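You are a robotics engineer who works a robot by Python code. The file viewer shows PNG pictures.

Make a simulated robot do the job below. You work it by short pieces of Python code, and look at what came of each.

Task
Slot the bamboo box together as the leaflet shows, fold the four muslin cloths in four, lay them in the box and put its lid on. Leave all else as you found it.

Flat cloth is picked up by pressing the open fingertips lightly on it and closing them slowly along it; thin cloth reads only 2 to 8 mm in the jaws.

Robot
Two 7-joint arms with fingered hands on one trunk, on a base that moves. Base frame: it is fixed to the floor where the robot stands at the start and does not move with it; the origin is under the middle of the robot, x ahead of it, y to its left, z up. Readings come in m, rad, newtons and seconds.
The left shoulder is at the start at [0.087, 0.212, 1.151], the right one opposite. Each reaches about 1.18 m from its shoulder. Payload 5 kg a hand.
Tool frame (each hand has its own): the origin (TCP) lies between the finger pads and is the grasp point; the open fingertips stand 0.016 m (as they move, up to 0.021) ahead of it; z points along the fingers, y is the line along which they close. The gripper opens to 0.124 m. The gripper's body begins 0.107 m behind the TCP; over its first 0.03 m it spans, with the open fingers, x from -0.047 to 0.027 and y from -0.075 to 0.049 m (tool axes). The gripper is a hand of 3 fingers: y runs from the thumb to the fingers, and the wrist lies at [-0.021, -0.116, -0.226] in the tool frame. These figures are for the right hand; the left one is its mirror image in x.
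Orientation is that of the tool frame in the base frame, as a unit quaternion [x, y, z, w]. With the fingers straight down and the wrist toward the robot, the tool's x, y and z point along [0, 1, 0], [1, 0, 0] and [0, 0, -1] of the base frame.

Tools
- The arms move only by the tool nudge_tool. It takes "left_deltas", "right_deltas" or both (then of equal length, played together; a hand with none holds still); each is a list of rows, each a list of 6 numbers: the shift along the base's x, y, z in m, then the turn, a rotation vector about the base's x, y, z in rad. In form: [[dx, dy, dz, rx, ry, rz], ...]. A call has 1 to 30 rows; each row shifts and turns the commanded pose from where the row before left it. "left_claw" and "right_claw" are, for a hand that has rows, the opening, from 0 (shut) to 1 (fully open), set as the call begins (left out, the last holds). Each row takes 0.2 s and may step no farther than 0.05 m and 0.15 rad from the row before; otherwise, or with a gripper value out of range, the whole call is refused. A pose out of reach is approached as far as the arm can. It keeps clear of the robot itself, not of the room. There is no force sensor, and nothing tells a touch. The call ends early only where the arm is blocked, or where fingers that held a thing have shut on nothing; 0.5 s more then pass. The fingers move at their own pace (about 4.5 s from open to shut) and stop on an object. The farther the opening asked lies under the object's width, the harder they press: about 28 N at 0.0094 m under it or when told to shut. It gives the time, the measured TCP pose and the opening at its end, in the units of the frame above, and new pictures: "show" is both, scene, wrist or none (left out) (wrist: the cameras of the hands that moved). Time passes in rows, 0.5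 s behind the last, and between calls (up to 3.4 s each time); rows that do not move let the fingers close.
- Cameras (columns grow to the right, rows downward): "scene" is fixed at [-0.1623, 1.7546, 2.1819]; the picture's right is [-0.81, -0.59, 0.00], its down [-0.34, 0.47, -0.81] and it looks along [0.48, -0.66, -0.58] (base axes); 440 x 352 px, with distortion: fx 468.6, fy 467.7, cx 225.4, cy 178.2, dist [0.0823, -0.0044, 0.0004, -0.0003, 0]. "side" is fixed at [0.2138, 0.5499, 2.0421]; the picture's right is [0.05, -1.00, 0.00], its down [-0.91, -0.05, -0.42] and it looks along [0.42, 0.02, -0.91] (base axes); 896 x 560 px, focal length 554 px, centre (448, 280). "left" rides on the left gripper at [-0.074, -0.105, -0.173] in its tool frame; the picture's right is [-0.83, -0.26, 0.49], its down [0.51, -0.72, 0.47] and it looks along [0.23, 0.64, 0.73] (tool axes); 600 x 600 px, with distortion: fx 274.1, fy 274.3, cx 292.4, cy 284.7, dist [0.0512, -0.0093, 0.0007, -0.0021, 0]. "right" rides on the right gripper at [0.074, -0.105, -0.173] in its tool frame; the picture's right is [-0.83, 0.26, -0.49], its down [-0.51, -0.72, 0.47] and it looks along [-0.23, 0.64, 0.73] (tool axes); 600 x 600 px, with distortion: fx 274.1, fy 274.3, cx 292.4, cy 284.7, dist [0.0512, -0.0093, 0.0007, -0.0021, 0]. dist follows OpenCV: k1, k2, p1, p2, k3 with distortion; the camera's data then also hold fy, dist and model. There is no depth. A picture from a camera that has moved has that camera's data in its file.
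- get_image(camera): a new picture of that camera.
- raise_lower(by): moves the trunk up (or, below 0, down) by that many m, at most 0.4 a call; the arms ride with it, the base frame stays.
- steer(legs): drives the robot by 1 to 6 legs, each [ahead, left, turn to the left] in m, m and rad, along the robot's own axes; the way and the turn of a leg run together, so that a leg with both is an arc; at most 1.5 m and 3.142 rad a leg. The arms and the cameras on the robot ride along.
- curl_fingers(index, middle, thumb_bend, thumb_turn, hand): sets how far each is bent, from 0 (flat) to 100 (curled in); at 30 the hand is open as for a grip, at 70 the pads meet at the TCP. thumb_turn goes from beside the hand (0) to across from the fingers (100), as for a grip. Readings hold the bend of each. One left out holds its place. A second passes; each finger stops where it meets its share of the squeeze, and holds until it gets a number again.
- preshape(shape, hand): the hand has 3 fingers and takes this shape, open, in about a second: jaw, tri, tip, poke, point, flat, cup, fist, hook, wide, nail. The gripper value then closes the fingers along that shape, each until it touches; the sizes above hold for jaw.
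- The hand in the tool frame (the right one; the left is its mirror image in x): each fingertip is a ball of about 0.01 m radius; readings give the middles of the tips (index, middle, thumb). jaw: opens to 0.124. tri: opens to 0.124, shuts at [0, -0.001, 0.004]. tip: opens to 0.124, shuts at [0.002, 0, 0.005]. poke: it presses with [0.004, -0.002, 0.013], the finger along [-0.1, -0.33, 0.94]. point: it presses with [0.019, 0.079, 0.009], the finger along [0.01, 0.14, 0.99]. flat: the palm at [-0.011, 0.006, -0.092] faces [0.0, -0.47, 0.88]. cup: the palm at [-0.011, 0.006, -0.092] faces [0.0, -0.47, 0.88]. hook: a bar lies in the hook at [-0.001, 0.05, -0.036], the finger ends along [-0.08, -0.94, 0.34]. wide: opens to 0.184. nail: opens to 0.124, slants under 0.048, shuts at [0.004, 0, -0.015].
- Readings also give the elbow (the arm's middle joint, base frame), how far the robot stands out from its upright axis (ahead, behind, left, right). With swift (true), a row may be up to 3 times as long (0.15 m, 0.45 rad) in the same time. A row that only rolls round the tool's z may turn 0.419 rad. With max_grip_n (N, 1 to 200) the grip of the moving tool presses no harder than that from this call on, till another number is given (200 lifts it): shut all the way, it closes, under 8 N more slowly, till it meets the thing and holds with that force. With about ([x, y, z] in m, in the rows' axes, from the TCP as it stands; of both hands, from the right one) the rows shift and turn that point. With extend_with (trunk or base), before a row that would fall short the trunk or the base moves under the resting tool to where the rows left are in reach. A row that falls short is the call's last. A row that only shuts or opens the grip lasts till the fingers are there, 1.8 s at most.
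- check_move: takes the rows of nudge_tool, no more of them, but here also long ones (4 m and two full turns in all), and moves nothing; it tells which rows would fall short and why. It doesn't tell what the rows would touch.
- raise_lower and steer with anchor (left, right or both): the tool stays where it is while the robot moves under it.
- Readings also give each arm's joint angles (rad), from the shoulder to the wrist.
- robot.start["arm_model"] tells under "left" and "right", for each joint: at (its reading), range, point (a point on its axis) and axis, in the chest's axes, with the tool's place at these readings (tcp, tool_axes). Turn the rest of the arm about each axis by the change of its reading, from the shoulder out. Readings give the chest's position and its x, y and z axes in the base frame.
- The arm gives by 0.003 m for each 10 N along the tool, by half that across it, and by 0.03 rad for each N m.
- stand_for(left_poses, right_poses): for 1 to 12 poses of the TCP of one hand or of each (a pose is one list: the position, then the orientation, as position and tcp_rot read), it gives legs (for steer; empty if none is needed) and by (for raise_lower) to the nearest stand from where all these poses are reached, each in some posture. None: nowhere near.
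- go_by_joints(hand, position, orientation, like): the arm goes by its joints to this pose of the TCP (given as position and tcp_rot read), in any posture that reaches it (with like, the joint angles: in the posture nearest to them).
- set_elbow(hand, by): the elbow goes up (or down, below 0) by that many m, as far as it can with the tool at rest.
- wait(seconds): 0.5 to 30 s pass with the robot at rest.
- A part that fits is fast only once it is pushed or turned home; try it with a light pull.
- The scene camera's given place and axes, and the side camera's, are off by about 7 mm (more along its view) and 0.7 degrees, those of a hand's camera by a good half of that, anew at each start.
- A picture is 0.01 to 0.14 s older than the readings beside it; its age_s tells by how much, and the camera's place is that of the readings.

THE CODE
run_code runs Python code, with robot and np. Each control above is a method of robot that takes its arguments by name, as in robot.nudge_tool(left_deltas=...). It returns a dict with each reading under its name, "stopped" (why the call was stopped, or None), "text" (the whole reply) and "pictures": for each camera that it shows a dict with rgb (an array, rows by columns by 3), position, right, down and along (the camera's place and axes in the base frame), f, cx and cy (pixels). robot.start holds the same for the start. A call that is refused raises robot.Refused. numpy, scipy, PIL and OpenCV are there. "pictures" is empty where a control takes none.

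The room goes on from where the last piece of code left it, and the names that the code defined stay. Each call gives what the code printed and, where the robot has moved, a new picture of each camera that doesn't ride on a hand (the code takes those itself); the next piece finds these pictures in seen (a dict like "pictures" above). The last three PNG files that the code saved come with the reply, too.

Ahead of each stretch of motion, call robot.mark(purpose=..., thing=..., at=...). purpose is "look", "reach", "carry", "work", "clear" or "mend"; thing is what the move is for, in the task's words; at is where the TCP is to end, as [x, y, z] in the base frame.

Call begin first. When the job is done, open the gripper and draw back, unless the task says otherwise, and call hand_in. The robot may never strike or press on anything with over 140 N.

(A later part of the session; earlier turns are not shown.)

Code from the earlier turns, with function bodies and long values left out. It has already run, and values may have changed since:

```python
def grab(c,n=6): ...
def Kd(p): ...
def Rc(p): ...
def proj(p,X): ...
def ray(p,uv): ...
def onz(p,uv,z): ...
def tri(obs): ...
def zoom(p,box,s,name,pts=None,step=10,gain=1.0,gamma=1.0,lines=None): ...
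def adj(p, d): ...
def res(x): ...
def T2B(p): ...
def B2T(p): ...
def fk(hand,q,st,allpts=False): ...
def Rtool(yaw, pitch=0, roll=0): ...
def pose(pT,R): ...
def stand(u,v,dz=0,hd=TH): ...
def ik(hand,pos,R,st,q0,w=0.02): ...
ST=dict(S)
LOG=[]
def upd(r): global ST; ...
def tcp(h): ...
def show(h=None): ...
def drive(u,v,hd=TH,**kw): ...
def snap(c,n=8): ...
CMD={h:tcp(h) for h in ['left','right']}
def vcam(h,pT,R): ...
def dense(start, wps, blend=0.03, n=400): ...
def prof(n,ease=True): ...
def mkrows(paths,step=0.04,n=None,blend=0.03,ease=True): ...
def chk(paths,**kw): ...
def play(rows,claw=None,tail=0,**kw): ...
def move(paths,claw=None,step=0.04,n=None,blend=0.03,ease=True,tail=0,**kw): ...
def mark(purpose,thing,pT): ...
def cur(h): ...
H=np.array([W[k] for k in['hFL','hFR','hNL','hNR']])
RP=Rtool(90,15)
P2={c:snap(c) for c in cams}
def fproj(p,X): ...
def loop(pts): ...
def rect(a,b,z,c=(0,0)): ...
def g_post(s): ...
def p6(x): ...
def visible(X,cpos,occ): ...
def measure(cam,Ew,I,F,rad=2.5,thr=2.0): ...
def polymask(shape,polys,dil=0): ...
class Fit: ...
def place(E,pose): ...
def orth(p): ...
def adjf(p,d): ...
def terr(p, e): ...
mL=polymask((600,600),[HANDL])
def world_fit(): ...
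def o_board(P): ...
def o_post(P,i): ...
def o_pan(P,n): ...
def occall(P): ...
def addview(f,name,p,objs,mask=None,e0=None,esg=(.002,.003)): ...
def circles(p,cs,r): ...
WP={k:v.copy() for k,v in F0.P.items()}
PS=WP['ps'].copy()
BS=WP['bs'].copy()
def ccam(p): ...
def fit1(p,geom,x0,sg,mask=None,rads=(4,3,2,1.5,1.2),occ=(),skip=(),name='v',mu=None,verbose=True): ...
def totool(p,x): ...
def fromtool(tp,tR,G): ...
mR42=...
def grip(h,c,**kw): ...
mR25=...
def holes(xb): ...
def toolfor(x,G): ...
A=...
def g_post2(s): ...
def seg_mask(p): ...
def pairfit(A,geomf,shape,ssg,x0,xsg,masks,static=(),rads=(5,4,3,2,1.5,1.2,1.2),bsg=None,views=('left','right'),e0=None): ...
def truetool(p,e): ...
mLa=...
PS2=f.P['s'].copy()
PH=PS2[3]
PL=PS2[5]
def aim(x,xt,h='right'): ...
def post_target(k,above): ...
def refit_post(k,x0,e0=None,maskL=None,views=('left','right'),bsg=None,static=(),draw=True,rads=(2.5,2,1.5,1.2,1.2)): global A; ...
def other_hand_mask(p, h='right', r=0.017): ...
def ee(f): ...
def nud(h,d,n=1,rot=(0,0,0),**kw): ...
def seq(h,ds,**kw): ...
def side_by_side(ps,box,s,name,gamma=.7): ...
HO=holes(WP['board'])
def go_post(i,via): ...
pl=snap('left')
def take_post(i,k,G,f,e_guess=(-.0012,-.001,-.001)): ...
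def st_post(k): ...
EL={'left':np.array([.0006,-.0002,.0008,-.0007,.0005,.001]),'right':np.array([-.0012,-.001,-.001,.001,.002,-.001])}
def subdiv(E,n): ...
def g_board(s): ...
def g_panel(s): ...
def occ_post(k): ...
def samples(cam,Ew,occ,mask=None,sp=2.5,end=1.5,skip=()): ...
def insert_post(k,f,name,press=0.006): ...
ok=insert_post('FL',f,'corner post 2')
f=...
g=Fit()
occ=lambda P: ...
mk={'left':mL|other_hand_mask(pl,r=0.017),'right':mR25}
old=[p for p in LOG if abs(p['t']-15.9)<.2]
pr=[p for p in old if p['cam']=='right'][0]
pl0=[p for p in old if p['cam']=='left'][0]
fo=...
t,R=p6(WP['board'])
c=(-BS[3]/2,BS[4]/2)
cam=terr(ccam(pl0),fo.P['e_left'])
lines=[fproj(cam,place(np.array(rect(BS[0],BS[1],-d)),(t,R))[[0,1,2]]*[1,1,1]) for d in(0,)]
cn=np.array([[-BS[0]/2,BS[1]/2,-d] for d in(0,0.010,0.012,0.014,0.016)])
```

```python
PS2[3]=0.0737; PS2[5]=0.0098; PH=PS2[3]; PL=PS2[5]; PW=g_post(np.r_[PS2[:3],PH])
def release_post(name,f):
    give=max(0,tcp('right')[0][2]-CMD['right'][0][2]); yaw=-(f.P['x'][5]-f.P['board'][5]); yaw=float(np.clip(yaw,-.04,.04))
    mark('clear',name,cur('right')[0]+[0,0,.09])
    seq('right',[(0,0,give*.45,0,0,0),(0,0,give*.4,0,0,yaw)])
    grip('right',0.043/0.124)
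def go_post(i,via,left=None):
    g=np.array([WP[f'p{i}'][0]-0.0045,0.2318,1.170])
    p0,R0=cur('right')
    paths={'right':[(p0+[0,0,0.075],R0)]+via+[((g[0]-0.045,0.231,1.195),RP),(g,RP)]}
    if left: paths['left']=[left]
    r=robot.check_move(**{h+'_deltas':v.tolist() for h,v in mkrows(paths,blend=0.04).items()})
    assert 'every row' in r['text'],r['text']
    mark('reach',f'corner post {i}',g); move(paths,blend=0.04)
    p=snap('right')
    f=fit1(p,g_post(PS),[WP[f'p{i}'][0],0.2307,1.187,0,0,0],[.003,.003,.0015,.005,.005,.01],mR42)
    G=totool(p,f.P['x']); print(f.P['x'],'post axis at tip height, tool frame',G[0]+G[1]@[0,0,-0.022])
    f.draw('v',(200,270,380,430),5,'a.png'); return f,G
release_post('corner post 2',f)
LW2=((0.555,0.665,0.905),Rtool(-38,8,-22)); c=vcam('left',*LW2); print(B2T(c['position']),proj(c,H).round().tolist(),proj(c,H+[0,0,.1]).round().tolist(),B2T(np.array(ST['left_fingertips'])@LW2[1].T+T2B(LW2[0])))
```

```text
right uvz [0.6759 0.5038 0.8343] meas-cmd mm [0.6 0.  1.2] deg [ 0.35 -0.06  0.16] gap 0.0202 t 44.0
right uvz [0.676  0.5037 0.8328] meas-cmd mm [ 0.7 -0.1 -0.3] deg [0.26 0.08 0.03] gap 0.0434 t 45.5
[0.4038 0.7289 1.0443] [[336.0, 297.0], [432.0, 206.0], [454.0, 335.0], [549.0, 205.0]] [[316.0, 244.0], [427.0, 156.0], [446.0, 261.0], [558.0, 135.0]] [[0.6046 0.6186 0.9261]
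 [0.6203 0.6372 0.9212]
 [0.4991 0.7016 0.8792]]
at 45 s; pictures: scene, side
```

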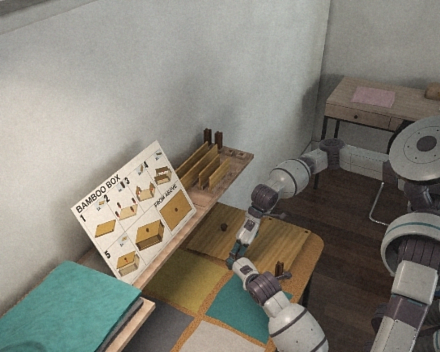

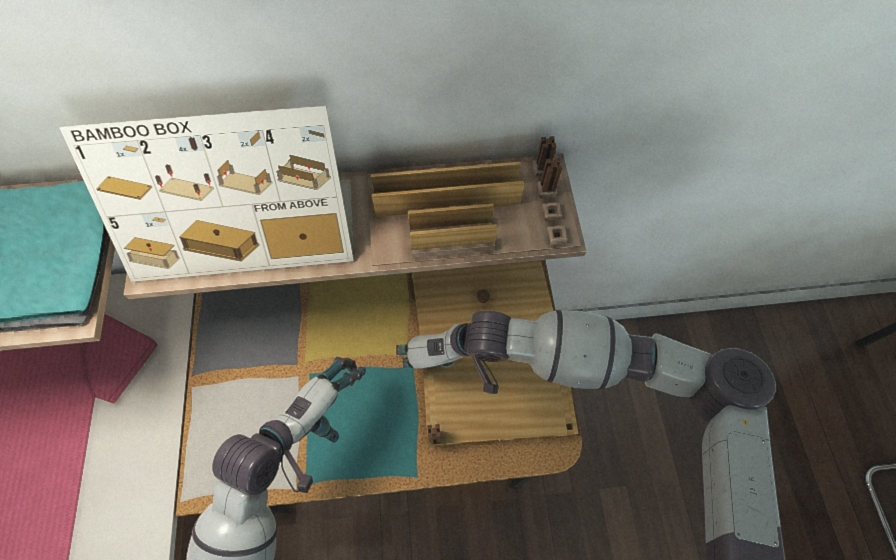

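```python
f,G=go_post(3,[((0.69,0.28,1.17),RP)],left=LW2)
pl=snap('left'); zoom(pl,(290,150,600,400),4,'b.png',gamma=.7)
```

```text
right uvz [0.9121 0.2305 1.1695] meas-cmd mm [ 0.7 -1.3 -0.5] deg [0.06 0.23 0.18] gap 0.0436 t 49.7
left uvz [0.556  0.6637 0.9052] meas-cmd mm [ 1.  -1.3  0.2] deg [0.32 0.19 0.1 ] gap 0.1237 t 49.7
v n137 0.08
[ 0.9159  0.2306  1.1872 -0.0038 -0.0032 -0.005 ] post axis at tip height, tool frame [-0.0026 -0.      0.0052]
at 50 s; pictures: scene, side, a.png, b.png
```

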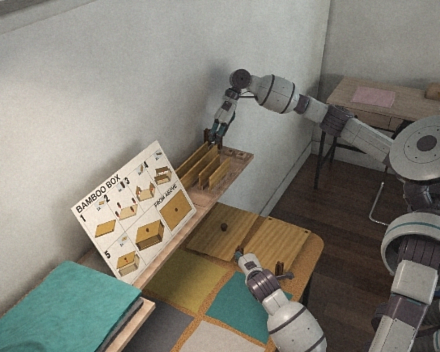

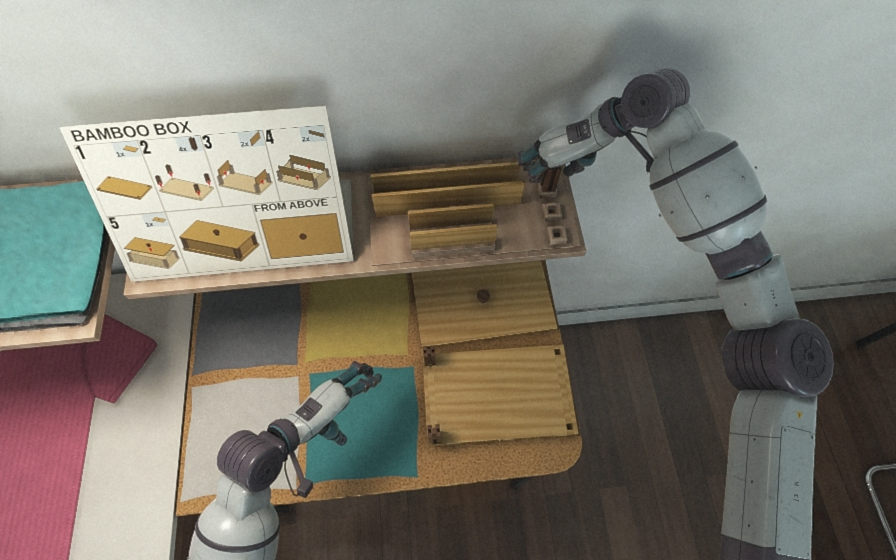

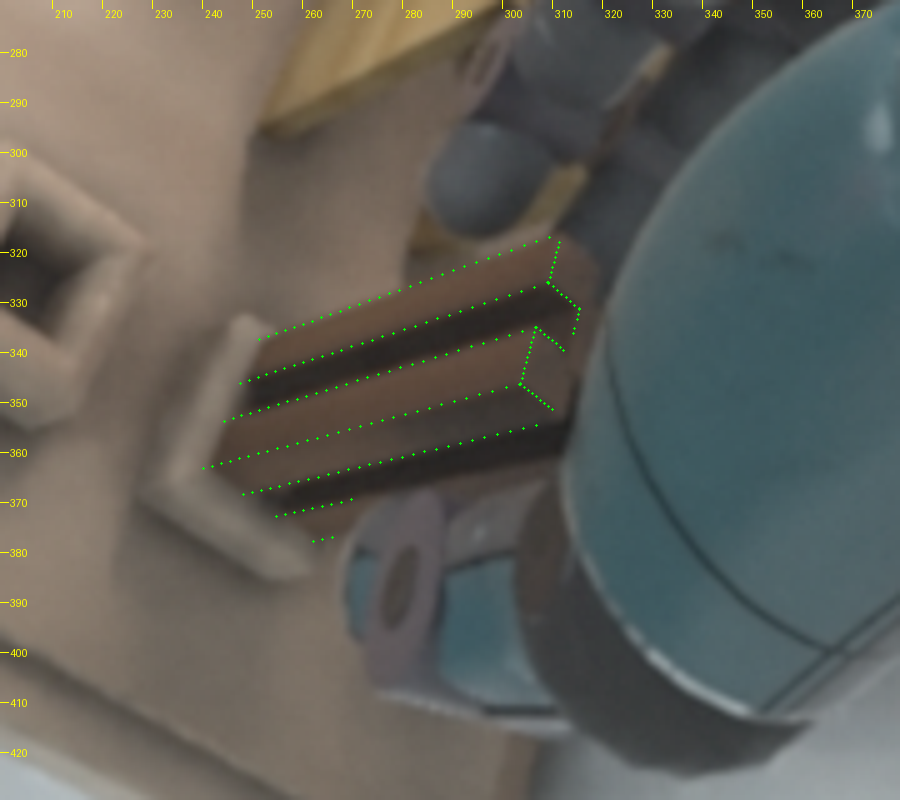

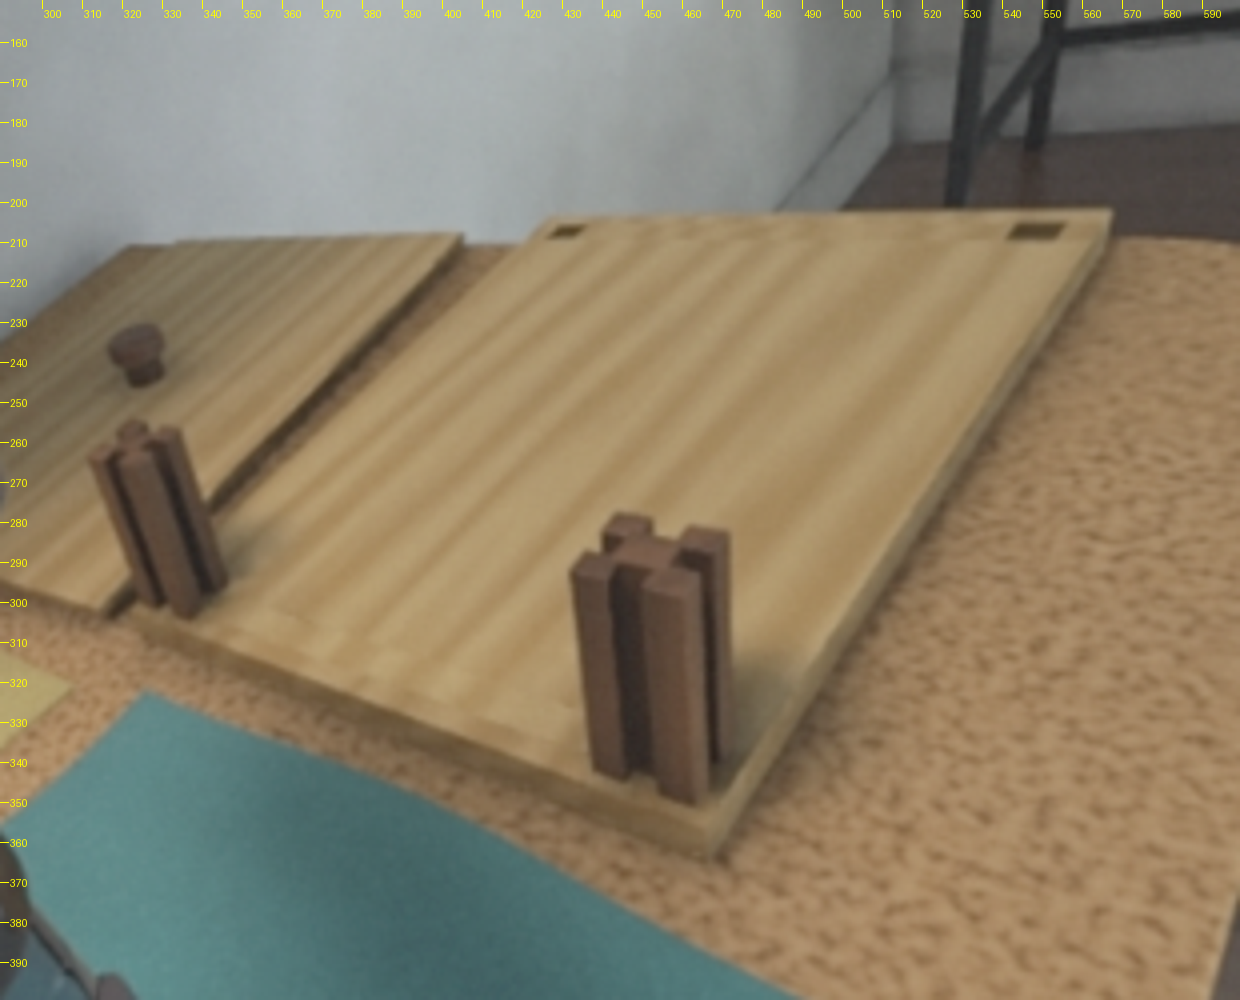

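```python
def take_post(i,k,G,f,e_guess=(-.0012,-.0005,-.0005)):
    c=G[0]+G[1]@[0,0,-0.022]
    d=B2T(CMD['right'][1]@np.array([c[0]+0.0028,c[1]+0.0005,0])); d[2]=0
    if np.linalg.norm(d)>0.0012: play({'right':np.array([np.r_[T2B(d),0,0,0],np.zeros(6)])},claw={'right':0.036/0.124})
    grip('right',0.0)
    p=snap('right')
    f=fit1(p,g_post(PS),f.P['x'],[.002,.002,.001,.02,.02,.05],mR25); print('gripped',f.P['x']); x=f.P['x'].copy(); x[3:]=(-.012,0,-.03); G=totool(p,x)
    assert 0.017<ST['right_finger_gap']<0.027
    xt=post_target(k,0.012); hov=toolfor(xt,G); hov=(hov[0]-np.array(e_guess)-[.0005,0,-.0007],hov[1])
    p0,R0=cur('right')
    paths={'right':[(p0+[-0.005,0,0.045],R0),((0.70,0.231+(hov[0][1]-0.231)*.25,1.21),R0),((min(hov[0][0]+.03,0.675),hov[0][1]*.8+.231*.2,1.02),hov[1]),(hov[0]+[0,0,0.05],hov[1]),hov]}
    r=robot.check_move(right_deltas=mkrows(paths,blend=0.04)['right'].tolist())
    assert 'every row' in r['text'],r['text']
    mark('carry',f'corner post {i}',hov[0])
    up=np.array([[0,0,.005,0,0,0],[0,0,.010,0,0,0],[0,0,.015,0,0,0]])
    keep=CMD['right']; CMD['right']=(keep[0]+[0,0,.03],keep[1]); rows=mkrows(paths,blend=0.04)['right']; CMD['right']=keep
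    play({'right':np.r_[up,rows]})
    return xt
xt=take_post(3,'NR',G,f); show('right')
OC=[occ_post('NL'),occ_post('FL')]
f=refit_post('NR',xt,EL,mL|other_hand_mask(pl,r=0.017),rads=(4,3,3,2,1.5,1.2),static=OC,draw=False)
f.draw('right',(170,280,340,440),7,'a.png'); f.draw('left',(500,120,600,240),9,'b.png')
```

```text
right uvz [0.9121 0.2312 1.1696] meas-cmd mm [ 0.7 -0.6 -0.4] deg [0.06 0.12 0.07] gap 0.0198 t 51.4
v n108 0.08
gripped [0.9164 0.2287 1.1871 0.0043 0.0054 0.031 ]
right uvz [0.4901 0.2056 0.8576] meas-cmd mm [ 0.4 -0.9 -0.6] deg [-0.21 -0.14  0.05] gap 0.0196 t 56.3
right uvz [0.4901 0.2056 0.8576] gap 0.0196 q [ 1.8   1.21 -1.38  2.37  1.48 -0.87 -0.55] bend [66.0, 65.0, 61.0, 100.0]
t 56.3 stopped None base [-0.0995, 0.3397, 0.161] chest [-0.0278, 0.3478, 1.1619]
left:board n235 0.10 | left:st0 n0 0.00 | left:st1 n0 0.00 | left:part n71 0.32 | right:board n199 0.09 | right:st0 n0 0.00 | right:st1 n0 0.00 | right:part n132 0.12
x [0.494  0.2036 0.8757 0.0231 0.0002 0.0102] [0.3 0.4 0.4 4.4 4.8 7.8] board [ 0.5862  0.3527  0.779   0.      0.     -0.0339]
{'e_left': array([ 0.0013,  0.0004,  0.0011, -0.0021,  0.0028,  0.0002]), 'e_right': array([-0.0005,  0.0005,  0.0002,  0.0056,  0.0045, -0.0022])}
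peg tip - hole mm [ 0.81  2.28 13.25] yaw err deg 2.53
at 56 s; pictures: scene, side, a.png, b.png
```

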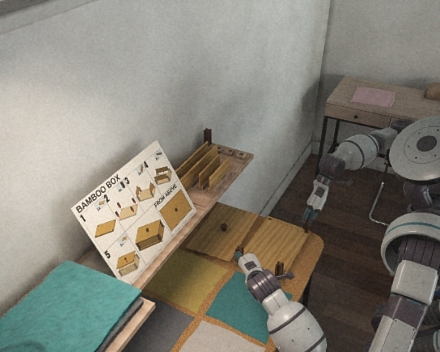

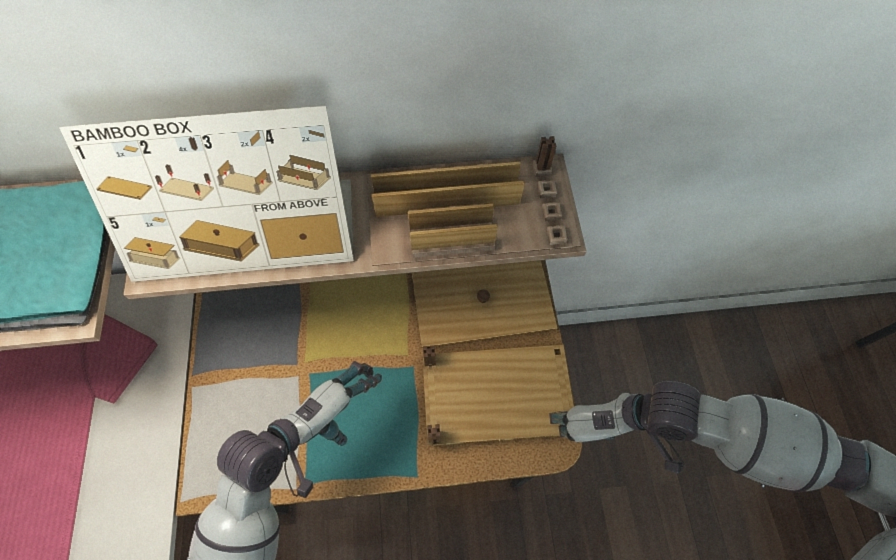

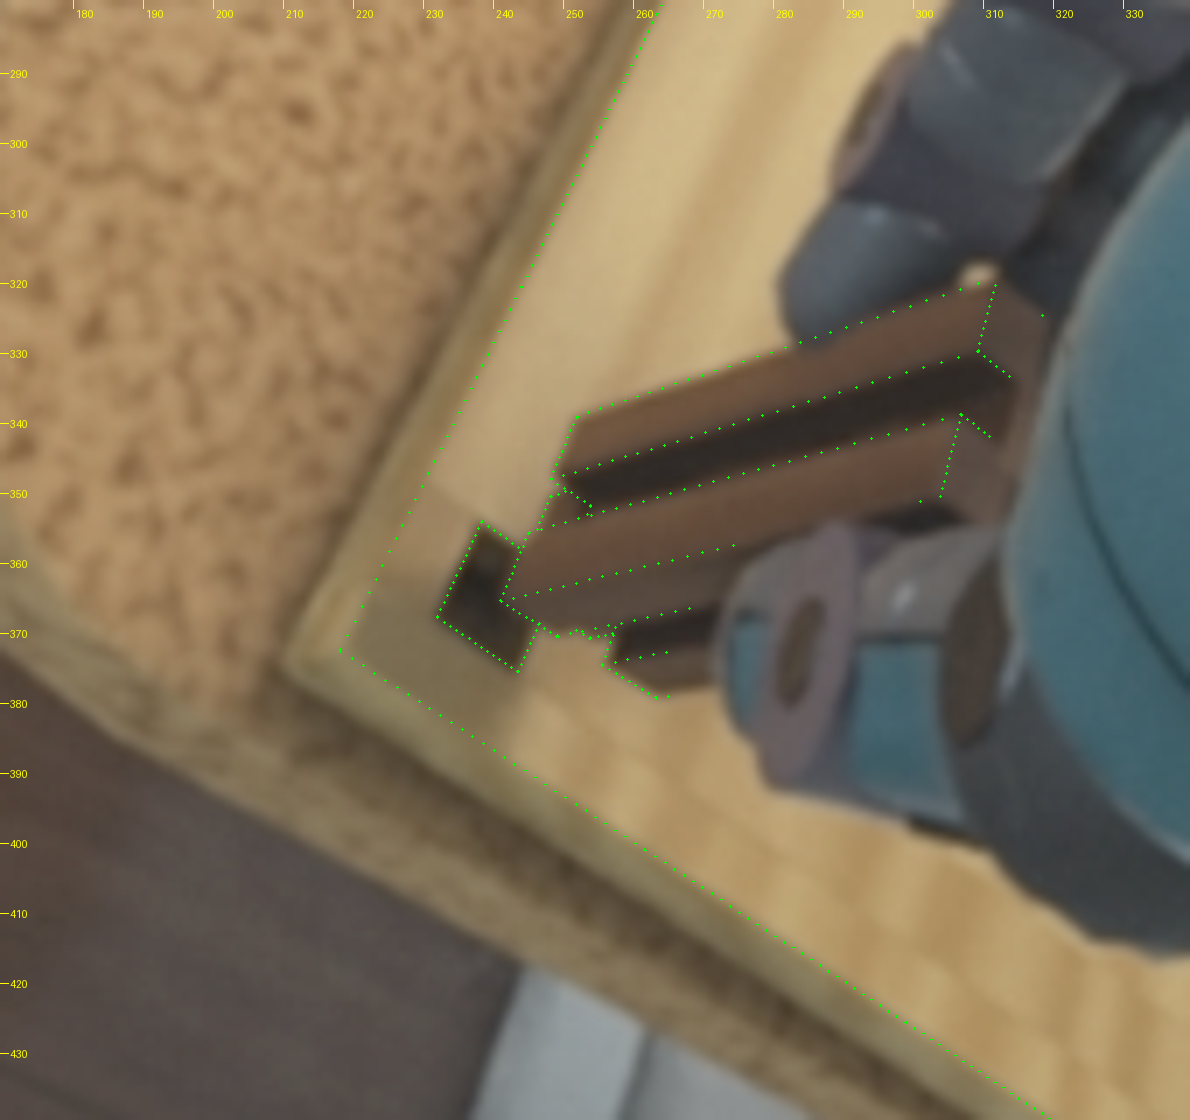

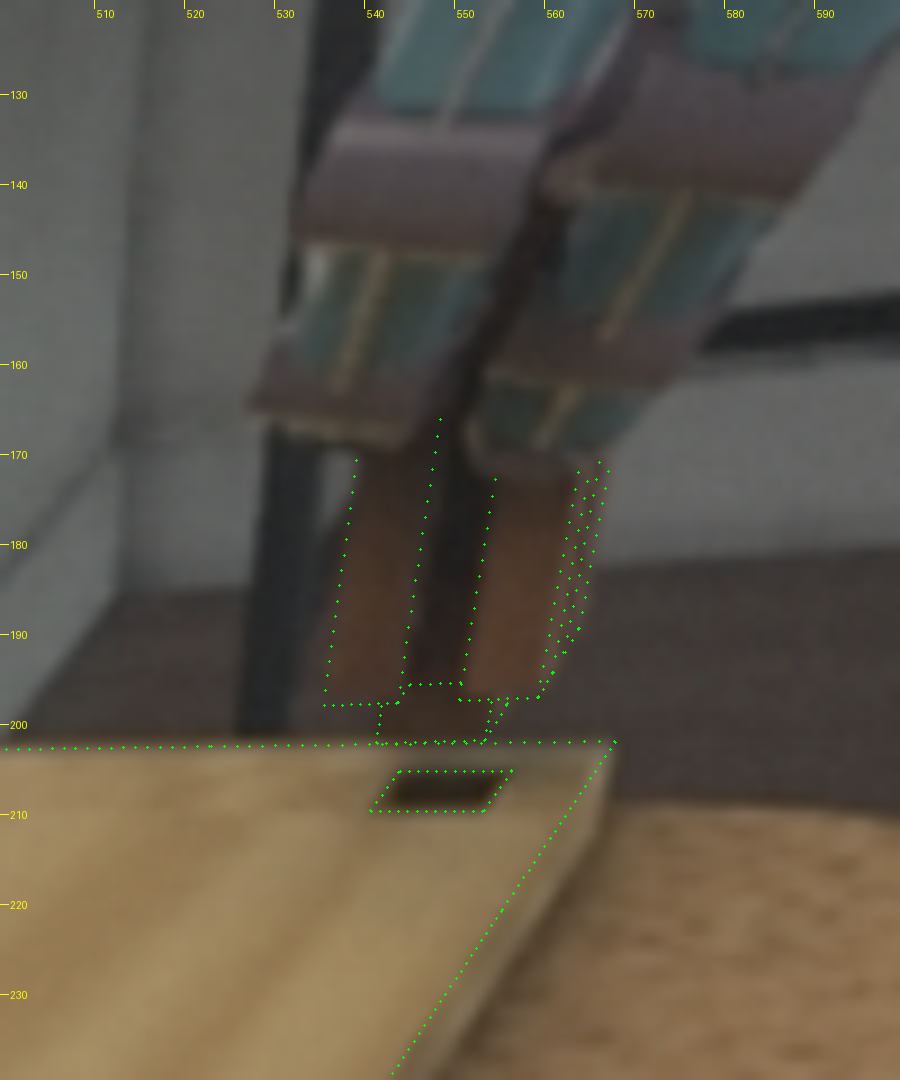

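```python
def near_post(k,f,name,occ):
    xt=post_target(k,0.0025); w=aim(f.P['x'],xt); mark('carry',name,w[0]); move({'right':[w]},n=3)
    return refit_post(k,xt,ee(f),mL|other_hand_mask(pl,r=0.017),rads=(2.5,2,1.5,1.2),static=occ,draw=False)
def insert_post2(k,f,name,press=0.006):
    t,R=p6(f.P['x']); d=HO[k]-B2T(t+R@[0,0,-PH-PL]); h=-d[2]; d[2]=0
    mark('work',name,cur('right')[0]+d-[0,0,h+PL])
    yaw=WP['board'][5]-f.P['x'][5]
    seq('right',[(d[0],d[1],-max(h-.0015,0),0,0,yaw*.7),(0,0,-.001),(0,0,-.002),(0,0,-.0025)])
    give=tcp('right')[0][2]-CMD['right'][0][2]
    if give<0.0012:
        seq('right',[(0,0,-.003),(0,0,-.003),(0,0,-press/2),(0,0,-press/2)]); return True
    print('not in'); return False
f=near_post('NR',f,'corner post 3',OC)
ok=insert_post2('NR',f,'corner post 3')
f=refit_post('NR',post_target('NR',-PL if ok else 0),ee(f),mL|other_hand_mask(pl,r=0.017),rads=(3,2,1.5,1.2),static=OC,draw=False)
f.draw('right',(170,280,340,440),6,'a.png'); f.draw('left',(500,120,600,240),7,'b.png')
```

```text
right uvz [0.4897 0.2058 0.8474] meas-cmd mm [ 0.8 -0.2  0. ] deg [ 0.04 -0.13  0.13] gap 0.0196 t 57.3
left:board n222 0.09 | left:st0 n0 0.00 | left:st1 n0 0.00 | left:part n72 0.21 | right:board n187 0.11 | right:st0 n0 0.00 | right:st1 n0 0.00 | right:part n133 0.15
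x [ 0.4933  0.2031  0.8658  0.007  -0.0013 -0.033 ] [0.4 0.4 0.4 4.6 4.9 7.9] board [ 0.5862  0.3527  0.779   0.      0.     -0.0339]
{'e_left': array([ 0.0012,  0.0004,  0.001 , -0.0021,  0.0018,  0.0003]), 'e_right': array([-0.0004,  0.0005, -0.    ,  0.0068,  0.0043, -0.001 ])}
peg tip - hole mm [0.2  0.41 3.3 ] yaw err deg 0.05
right uvz [0.4901 0.2053 0.8398] meas-cmd mm [ 1.4 -0.3 -0.3] deg [ 0.04 -0.13  0.16] gap 0.0196 t 58.4
right uvz [0.4898 0.2055 0.8333] meas-cmd mm [ 1.  -0.   5.2] deg [ 0.11 -0.38  0.3 ] gap 0.0196 t 59.6
left:board n217 0.11 | left:st0 n0 0.00 | left:st1 n0 0.00 | left:part n67 0.20 | right:board n172 0.14 | right:st0 n0 0.00 | right:st1 n0 0.00 | right:part n124 0.12
x [ 0.4929  0.2028  0.8528  0.0023 -0.0054 -0.0255] [0.4 0.4 0.4 5.  5.6 8.1] board [ 0.5862  0.3527  0.779   0.      0.     -0.0339]
{'e_left': array([ 0.0014,  0.0005,  0.0012, -0.0027,  0.0018, -0.0004]), 'e_right': array([-0.0005,  0.0004,  0.0002,  0.007 ,  0.0037, -0.0015])}
peg tip - hole mm [ 0.19 -0.22 -9.63] yaw err deg 0.48
at 60 s; pictures: scene, side, a.png, b.png
```

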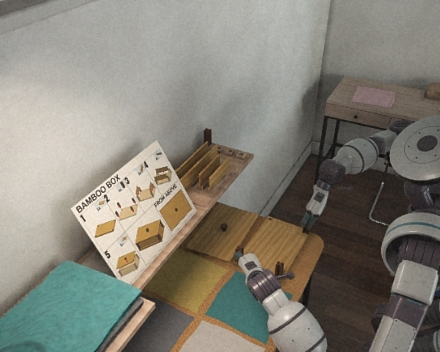

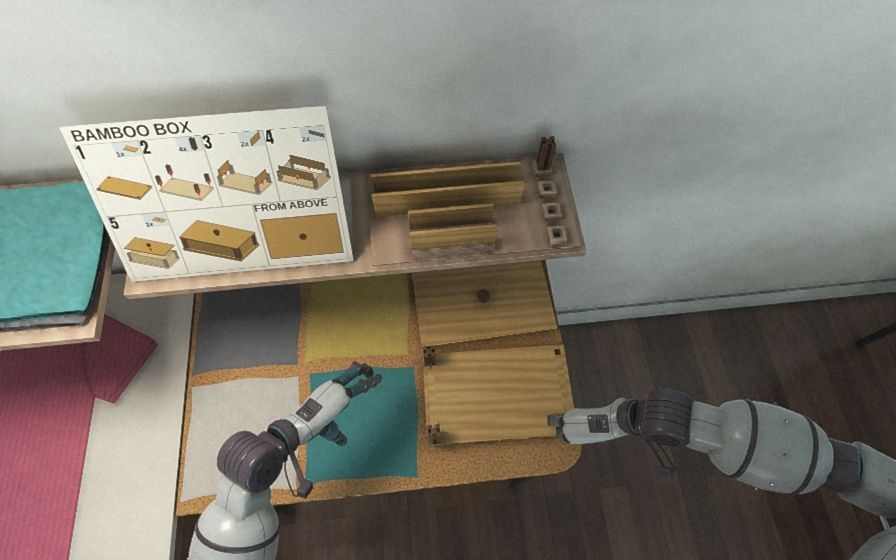

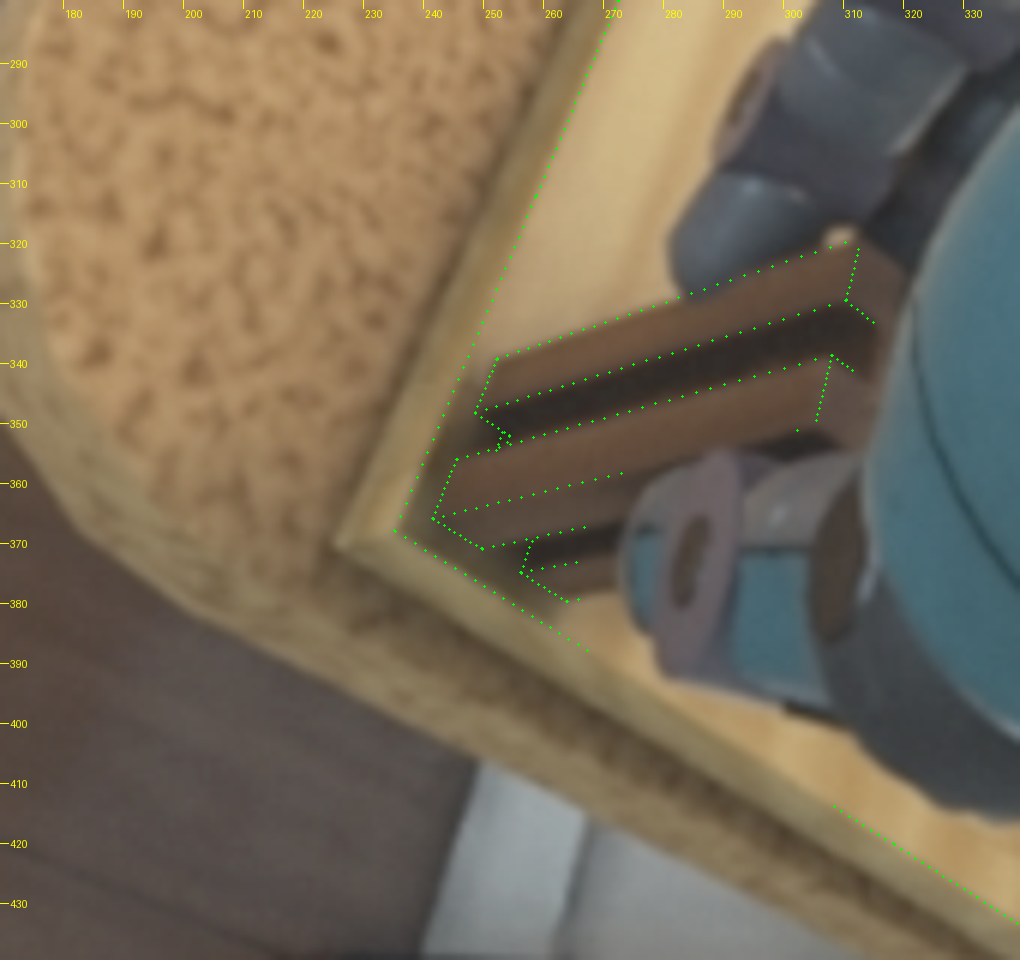

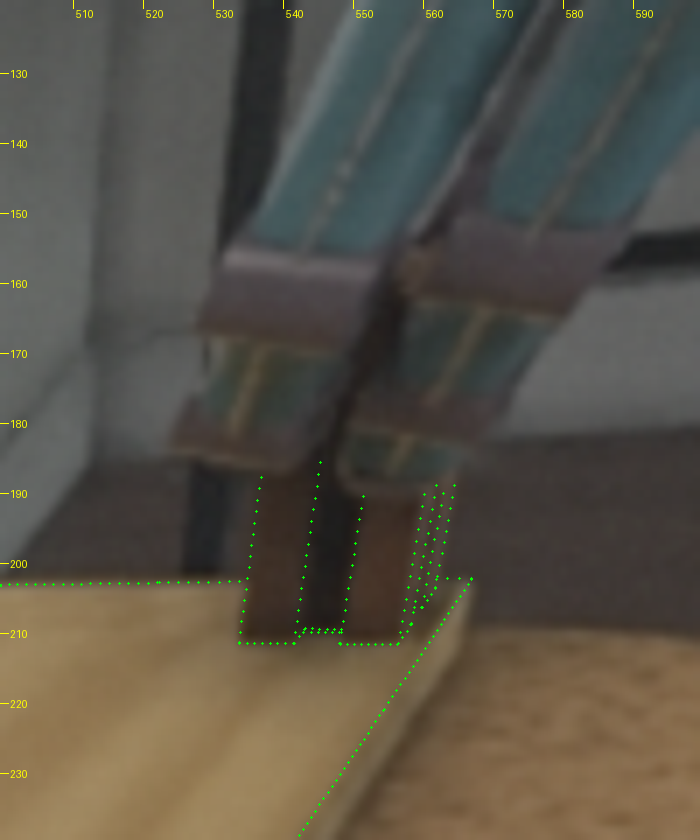

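```python
release_post('corner post 3',f)
q3=[p for p in LOG if p['cam']=='right' and abs(p['t']-49.7)<.2][0]['q']
for pit in(15,20):
    q,ep,er,mg=ik('right',T2B((0.9652,0.2318,1.2)),Rtool(90,pit),ST,q3,w=0.0); print(pit,q,ep,mg); print(B2T(fk('right',q,ST,True)[2][3:]))
print(B2T(onz(ccam(P2['side']),[(600,322),(800,303)],0.0)),B2T(onz(ccam(P2['side']),[(562.5,153),(400,168)],1.092)))
```

```text
right uvz [0.4896 0.2054 0.8337] meas-cmd mm [ 0.9 -0.2  1.2] deg [-0.12 -0.    0.16] gap 0.0191 t 60.4
right uvz [0.4897 0.2051 0.8326] meas-cmd mm [ 1.  -0.4  0.1] deg [-0.1   0.11  0.16] gap 0.0445 t 61.8
15 [ 2.4161  0.0911 -1.1982  0.1568  1.8478 -1.5897 -1.4878] 0.0005747842020153756 0.12184807660308006
[[0.5032 0.1256 1.2925]
 [0.6427 0.0998 1.3263]
 [0.9265 0.116  1.423 ]
 [0.9379 0.1492 1.3806]]
20 [ 2.3527  0.274  -1.2146  0.5596  1.8565 -1.4604 -1.3387] 4.6226063088910726e-07 0.5246787570417102
[[0.5017 0.0388 1.2606]
 [0.6403 0.0413 1.3058]
 [0.9081 0.116  1.4191]
 [0.9231 0.1492 1.3778]]
[[ 0.999  -0.1827  0.    ]
 [ 0.9933 -0.9996  0.    ]] [[1.0099 0.177  1.092 ]
 [1.0075 0.5248 1.092 ]]
at 62 s; pictures: scene, side
```

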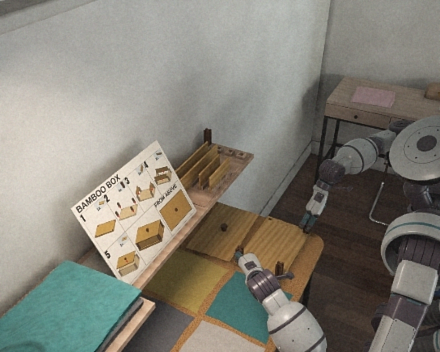

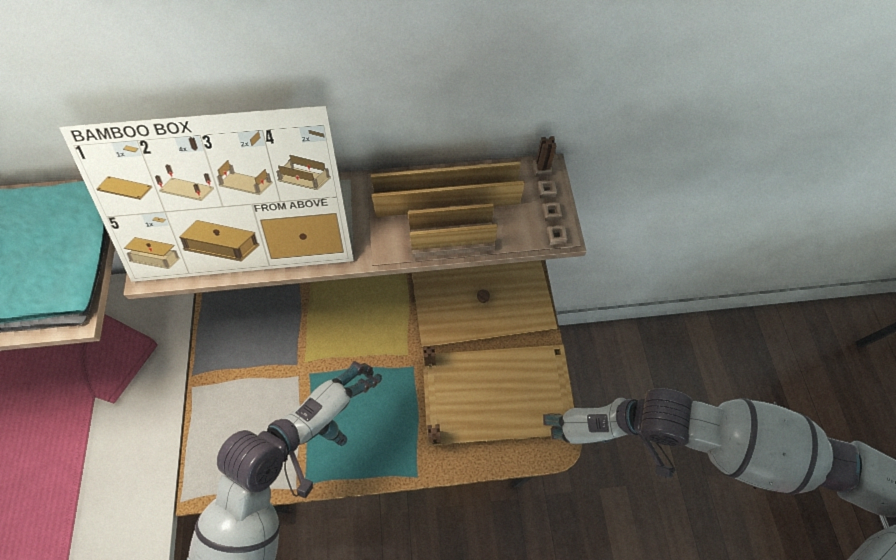

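```python
RP=Rtool(90,22); WP['p4'][0]-=0.0005
f,G=go_post(4,[((0.68,0.23,1.17),RP)]); show('right')
```

```text
right uvz [0.9654 0.2319 1.1699] meas-cmd mm [ 0.7  0.1 -0.1] deg [0.17 0.36 0.29] gap 0.0443 t 66.3
v n151 0.09
[ 0.9702  0.2306  1.187  -0.0026 -0.0024 -0.0015] post axis at tip height, tool frame [-0.0027 -0.0014  0.0064]
right uvz [0.9654 0.2319 1.1699] gap 0.0443 q [ 2.29  0.33 -1.2   0.69  1.83 -1.4  -1.31] bend [56.0, 57.0, 55.0, 100.0]
t 66.3 stopped None base [-0.0995, 0.3397, 0.161] chest [-0.0277, 0.3479, 1.1618]
at 66 s; pictures: scene, side, a.png
```

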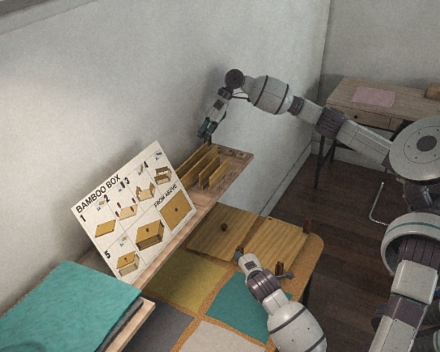

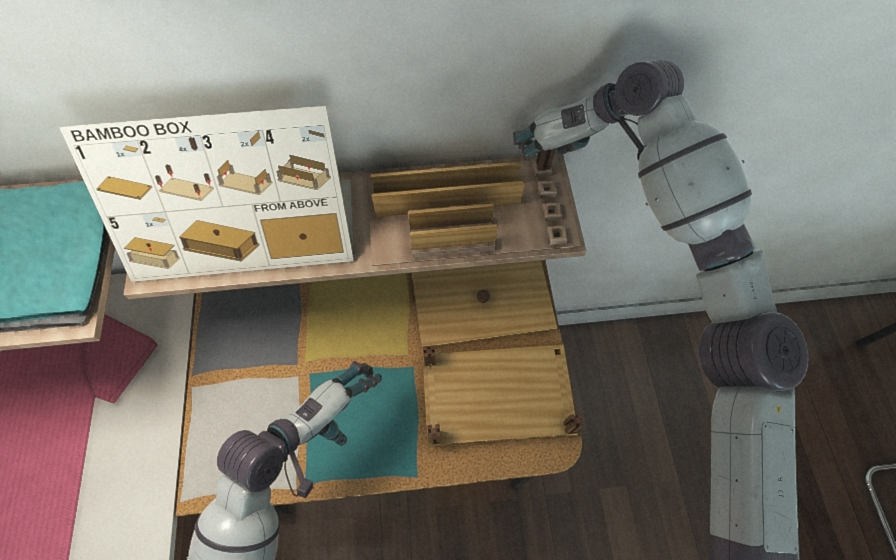

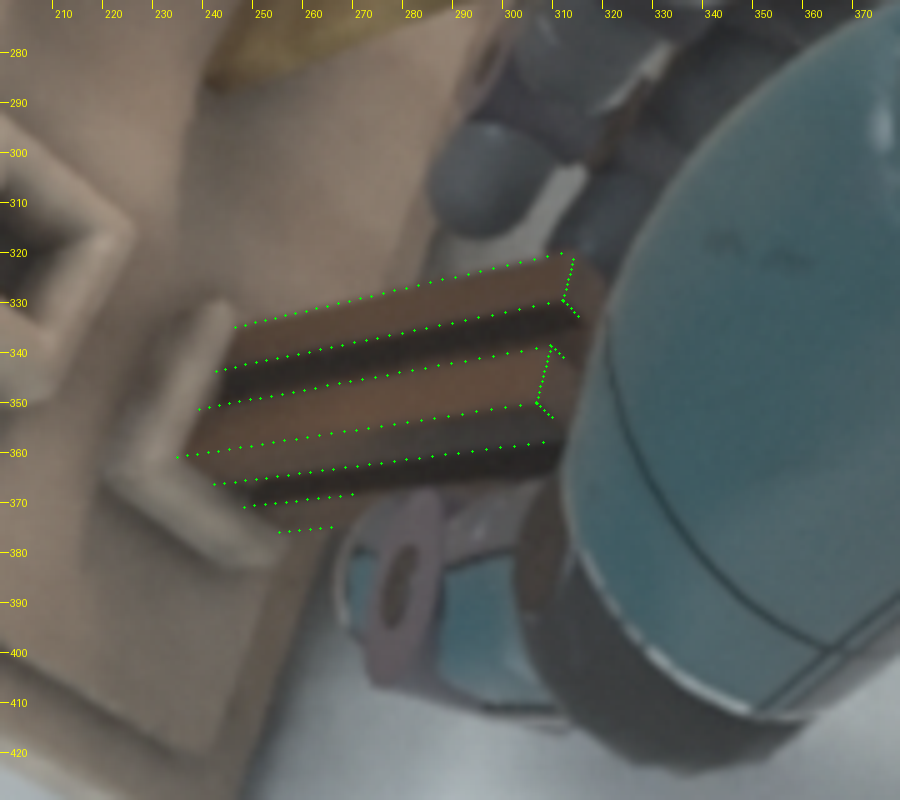

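```python
xt=take_post(4,'FR',G,f,e_guess=(-.0005,.0005,0))
OC=[occ_post('NL'),occ_post('FL'),occ_post('NR')]
EL={'left':np.array([.0013,.0004,.001,-.0021,.002,0]),'right':np.array([-.0005,.0005,0,.005,.004,-.0015])}
f=refit_post('FR',xt,EL,mL|other_hand_mask(pl,r=0.017),rads=(4,3,3,2,1.5,1.2),static=OC,draw=False)
f.draw('right',(170,280,340,440),7,'a.png'); f.draw('left',(380,130,480,240),9,'b.png')
```

```text
right uvz [0.9654 0.2318 1.17  ] meas-cmd mm [0.7 0.  0. ] deg [0.07 0.25 0.16] gap 0.0214 t 68.1
v n125 0.11
gripped [ 0.9695  0.232   1.1873 -0.0191 -0.0137 -0.0399]
right uvz [0.6654 0.1957 0.858 ] meas-cmd mm [ 0.7 -1.1  0.1] deg [-0.16  0.08 -0.02] gap 0.0209 t 72.8
left:board n214 0.10 | left:st0 n0 0.00 | left:st1 n0 0.00 | left:st2 n0 0.00 | left:part n52 0.15 | right:board n257 0.08 | right:st0 n0 0.00 | right:st1 n0 0.00 | right:st2 n0 0.00 | right:part n154 0.13
x [ 0.6688  0.1968  0.8756 -0.0168 -0.0067 -0.045 ] [0.4 0.3 0.4 4.1 4.4 7.4] board [ 0.5862  0.3527  0.779   0.      0.     -0.0339]
{'e_left': array([ 0.0012,  0.0005,  0.0008, -0.0022,  0.0016,  0.0001]), 'e_right': array([-0.001 ,  0.0006,  0.0014,  0.0045,  0.0051,  0.0008])}
peg tip - hole mm [ 0.59 -1.86 13.14] yaw err deg -0.64
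at 73 s; pictures: scene, side, a.png, b.png
```

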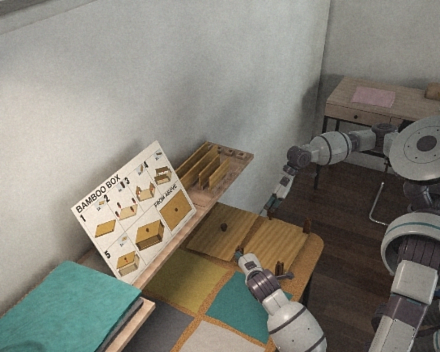

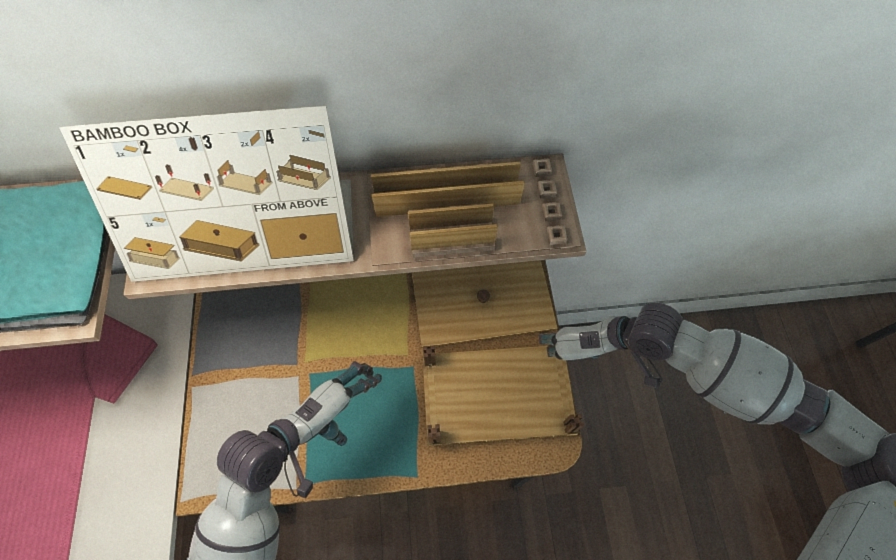

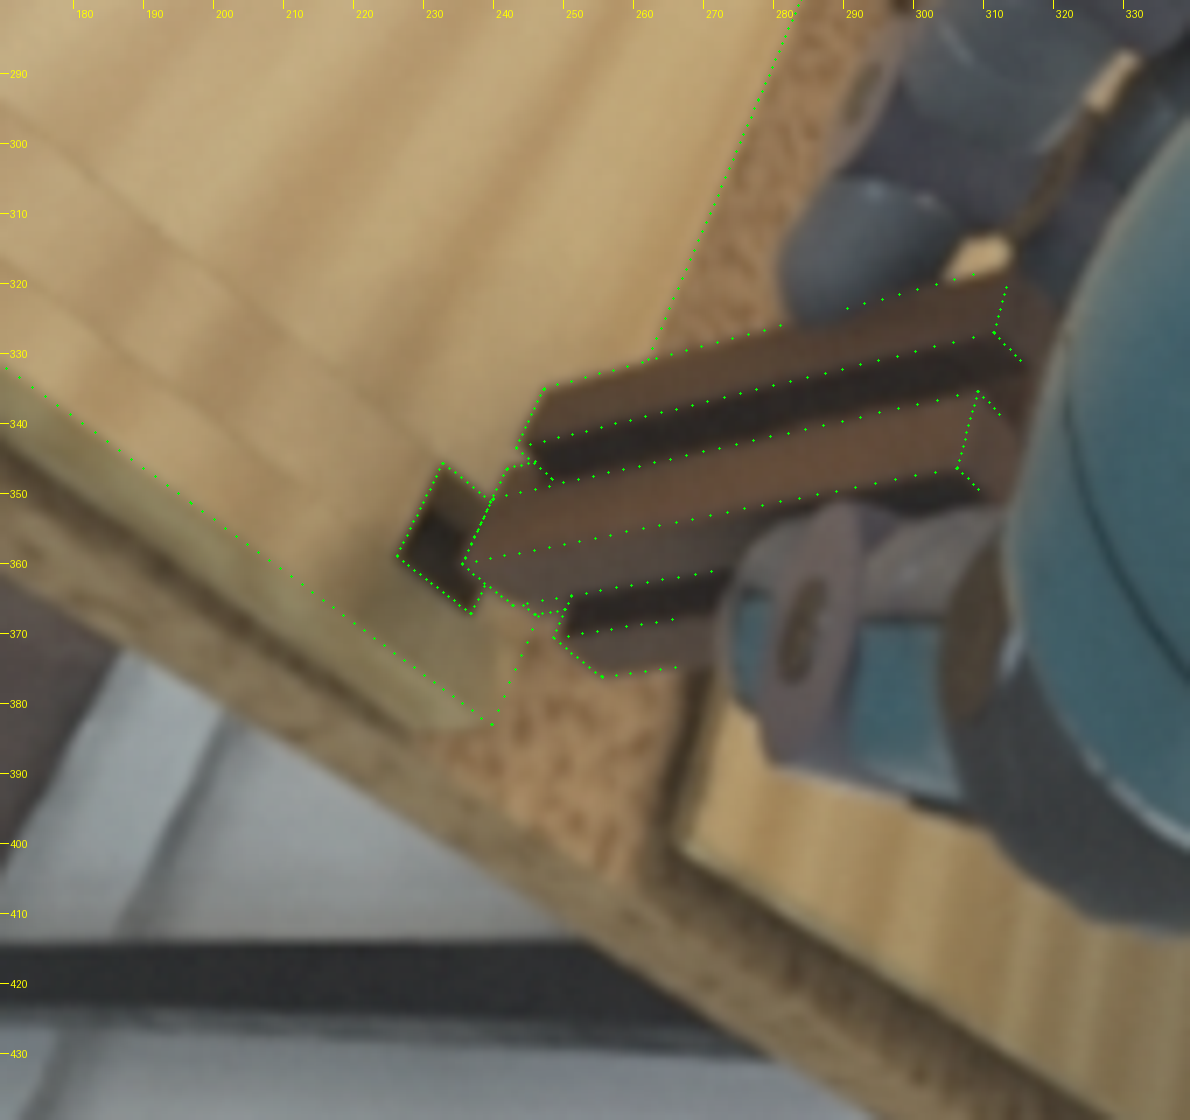

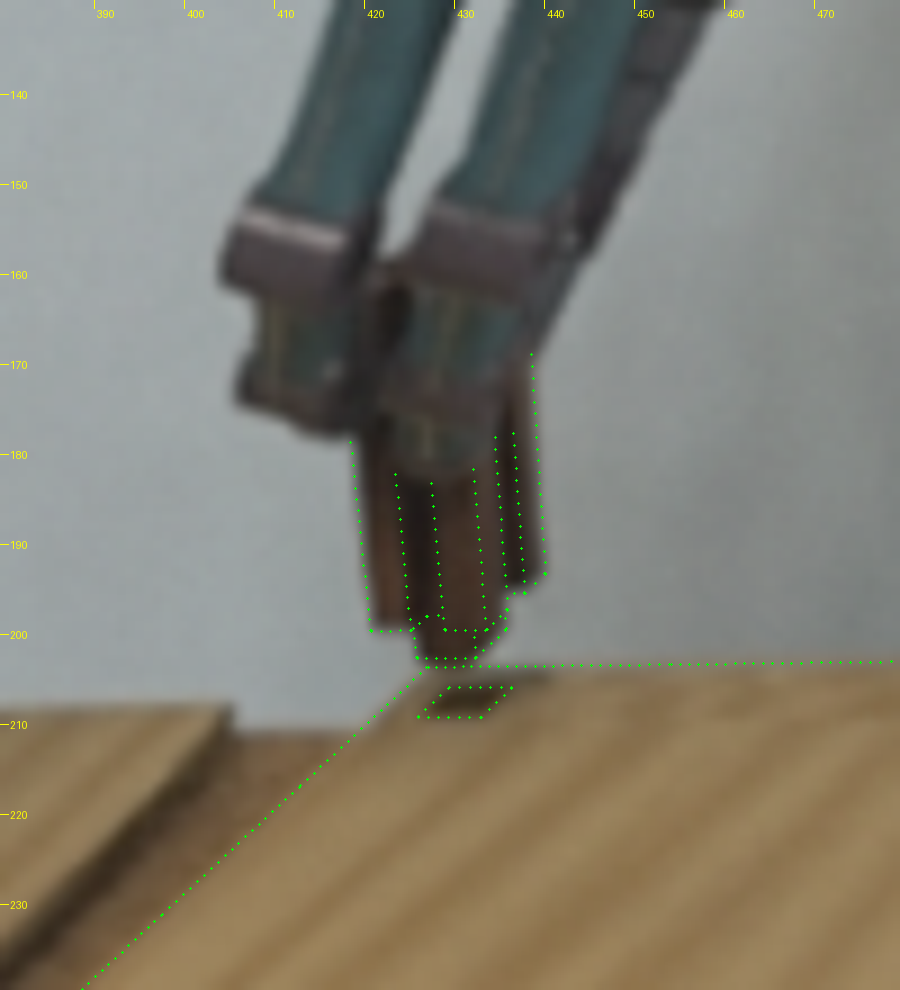

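```python
f=near_post('FR',f,'corner post 4',OC)
ok=insert_post2('FR',f,'corner post 4')
f=refit_post('FR',post_target('FR',-PL if ok else 0),ee(f),mL|other_hand_mask(pl,r=0.017),rads=(3,2,1.5,1.2),static=OC,draw=False)
f.draw('right',(170,280,340,440),6,'a.png'); f.draw('left',(380,130,480,240),7,'b.png')
```

```text
right uvz [0.6647 0.1968 0.8477] meas-cmd mm [ 0.2 -0.8  0.4] deg [-0.26  0.23 -0.14] gap 0.0209 t 73.7
left:board n208 0.09 | left:st0 n0 0.00 | left:st1 n0 0.00 | left:st2 n0 0.00 | left:part n49 0.18 | right:board n244 0.09 | right:st0 n0 0.00 | right:st1 n0 0.00 | right:st2 n0 0.00 | right:part n150 0.12
x [ 0.6682  0.1973  0.8654 -0.0024  0.0034 -0.0371] [0.4 0.4 0.4 4.2 4.3 7.7] board [ 0.5862  0.3527  0.779   0.      0.     -0.0339]
{'e_left': array([ 0.0013,  0.0004,  0.0007, -0.0027,  0.0017, -0.0002]), 'e_right': array([-0.0009,  0.0005,  0.0012,  0.0042,  0.0056,  0.0008])}
peg tip - hole mm [-0.86 -0.14  2.89] yaw err deg -0.18
right uvz [0.6661 0.197  0.8407] meas-cmd mm [ 0.7 -0.7  0.3] deg [-0.23  0.2   0.21] gap 0.0209 t 74.8
right uvz [0.6657 0.1971 0.8348] meas-cmd mm [ 0.3 -0.6  6.4] deg [-0.15 -0.15  0.22] gap 0.0211 t 75.9
left:board n200 0.10 | left:st0 n0 0.00 | left:st1 n0 0.00 | left:st2 n0 0.00 | left:part n44 0.16 | right:board n213 0.09 | right:st0 n0 0.00 | right:st1 n0 0.00 | right:st2 n0 0.00 | right:part n139 0.12
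x [ 0.6692  0.1976  0.8533 -0.0056  0.0012 -0.0333] [0.4 0.4 0.4 4.9 5.2 7.9] board [ 0.5862  0.3527  0.779   0.      0.     -0.0339]
{'e_left': array([ 0.0017,  0.0005,  0.0009, -0.0026,  0.0023, -0.0006]), 'e_right': array([-0.0011,  0.0003,  0.0015,  0.0045,  0.0059,  0.0004])}
peg tip - hole mm [ 0.29 -0.11 -9.15] yaw err deg 0.04
at 76 s; pictures: scene, side, a.png, b.png
```

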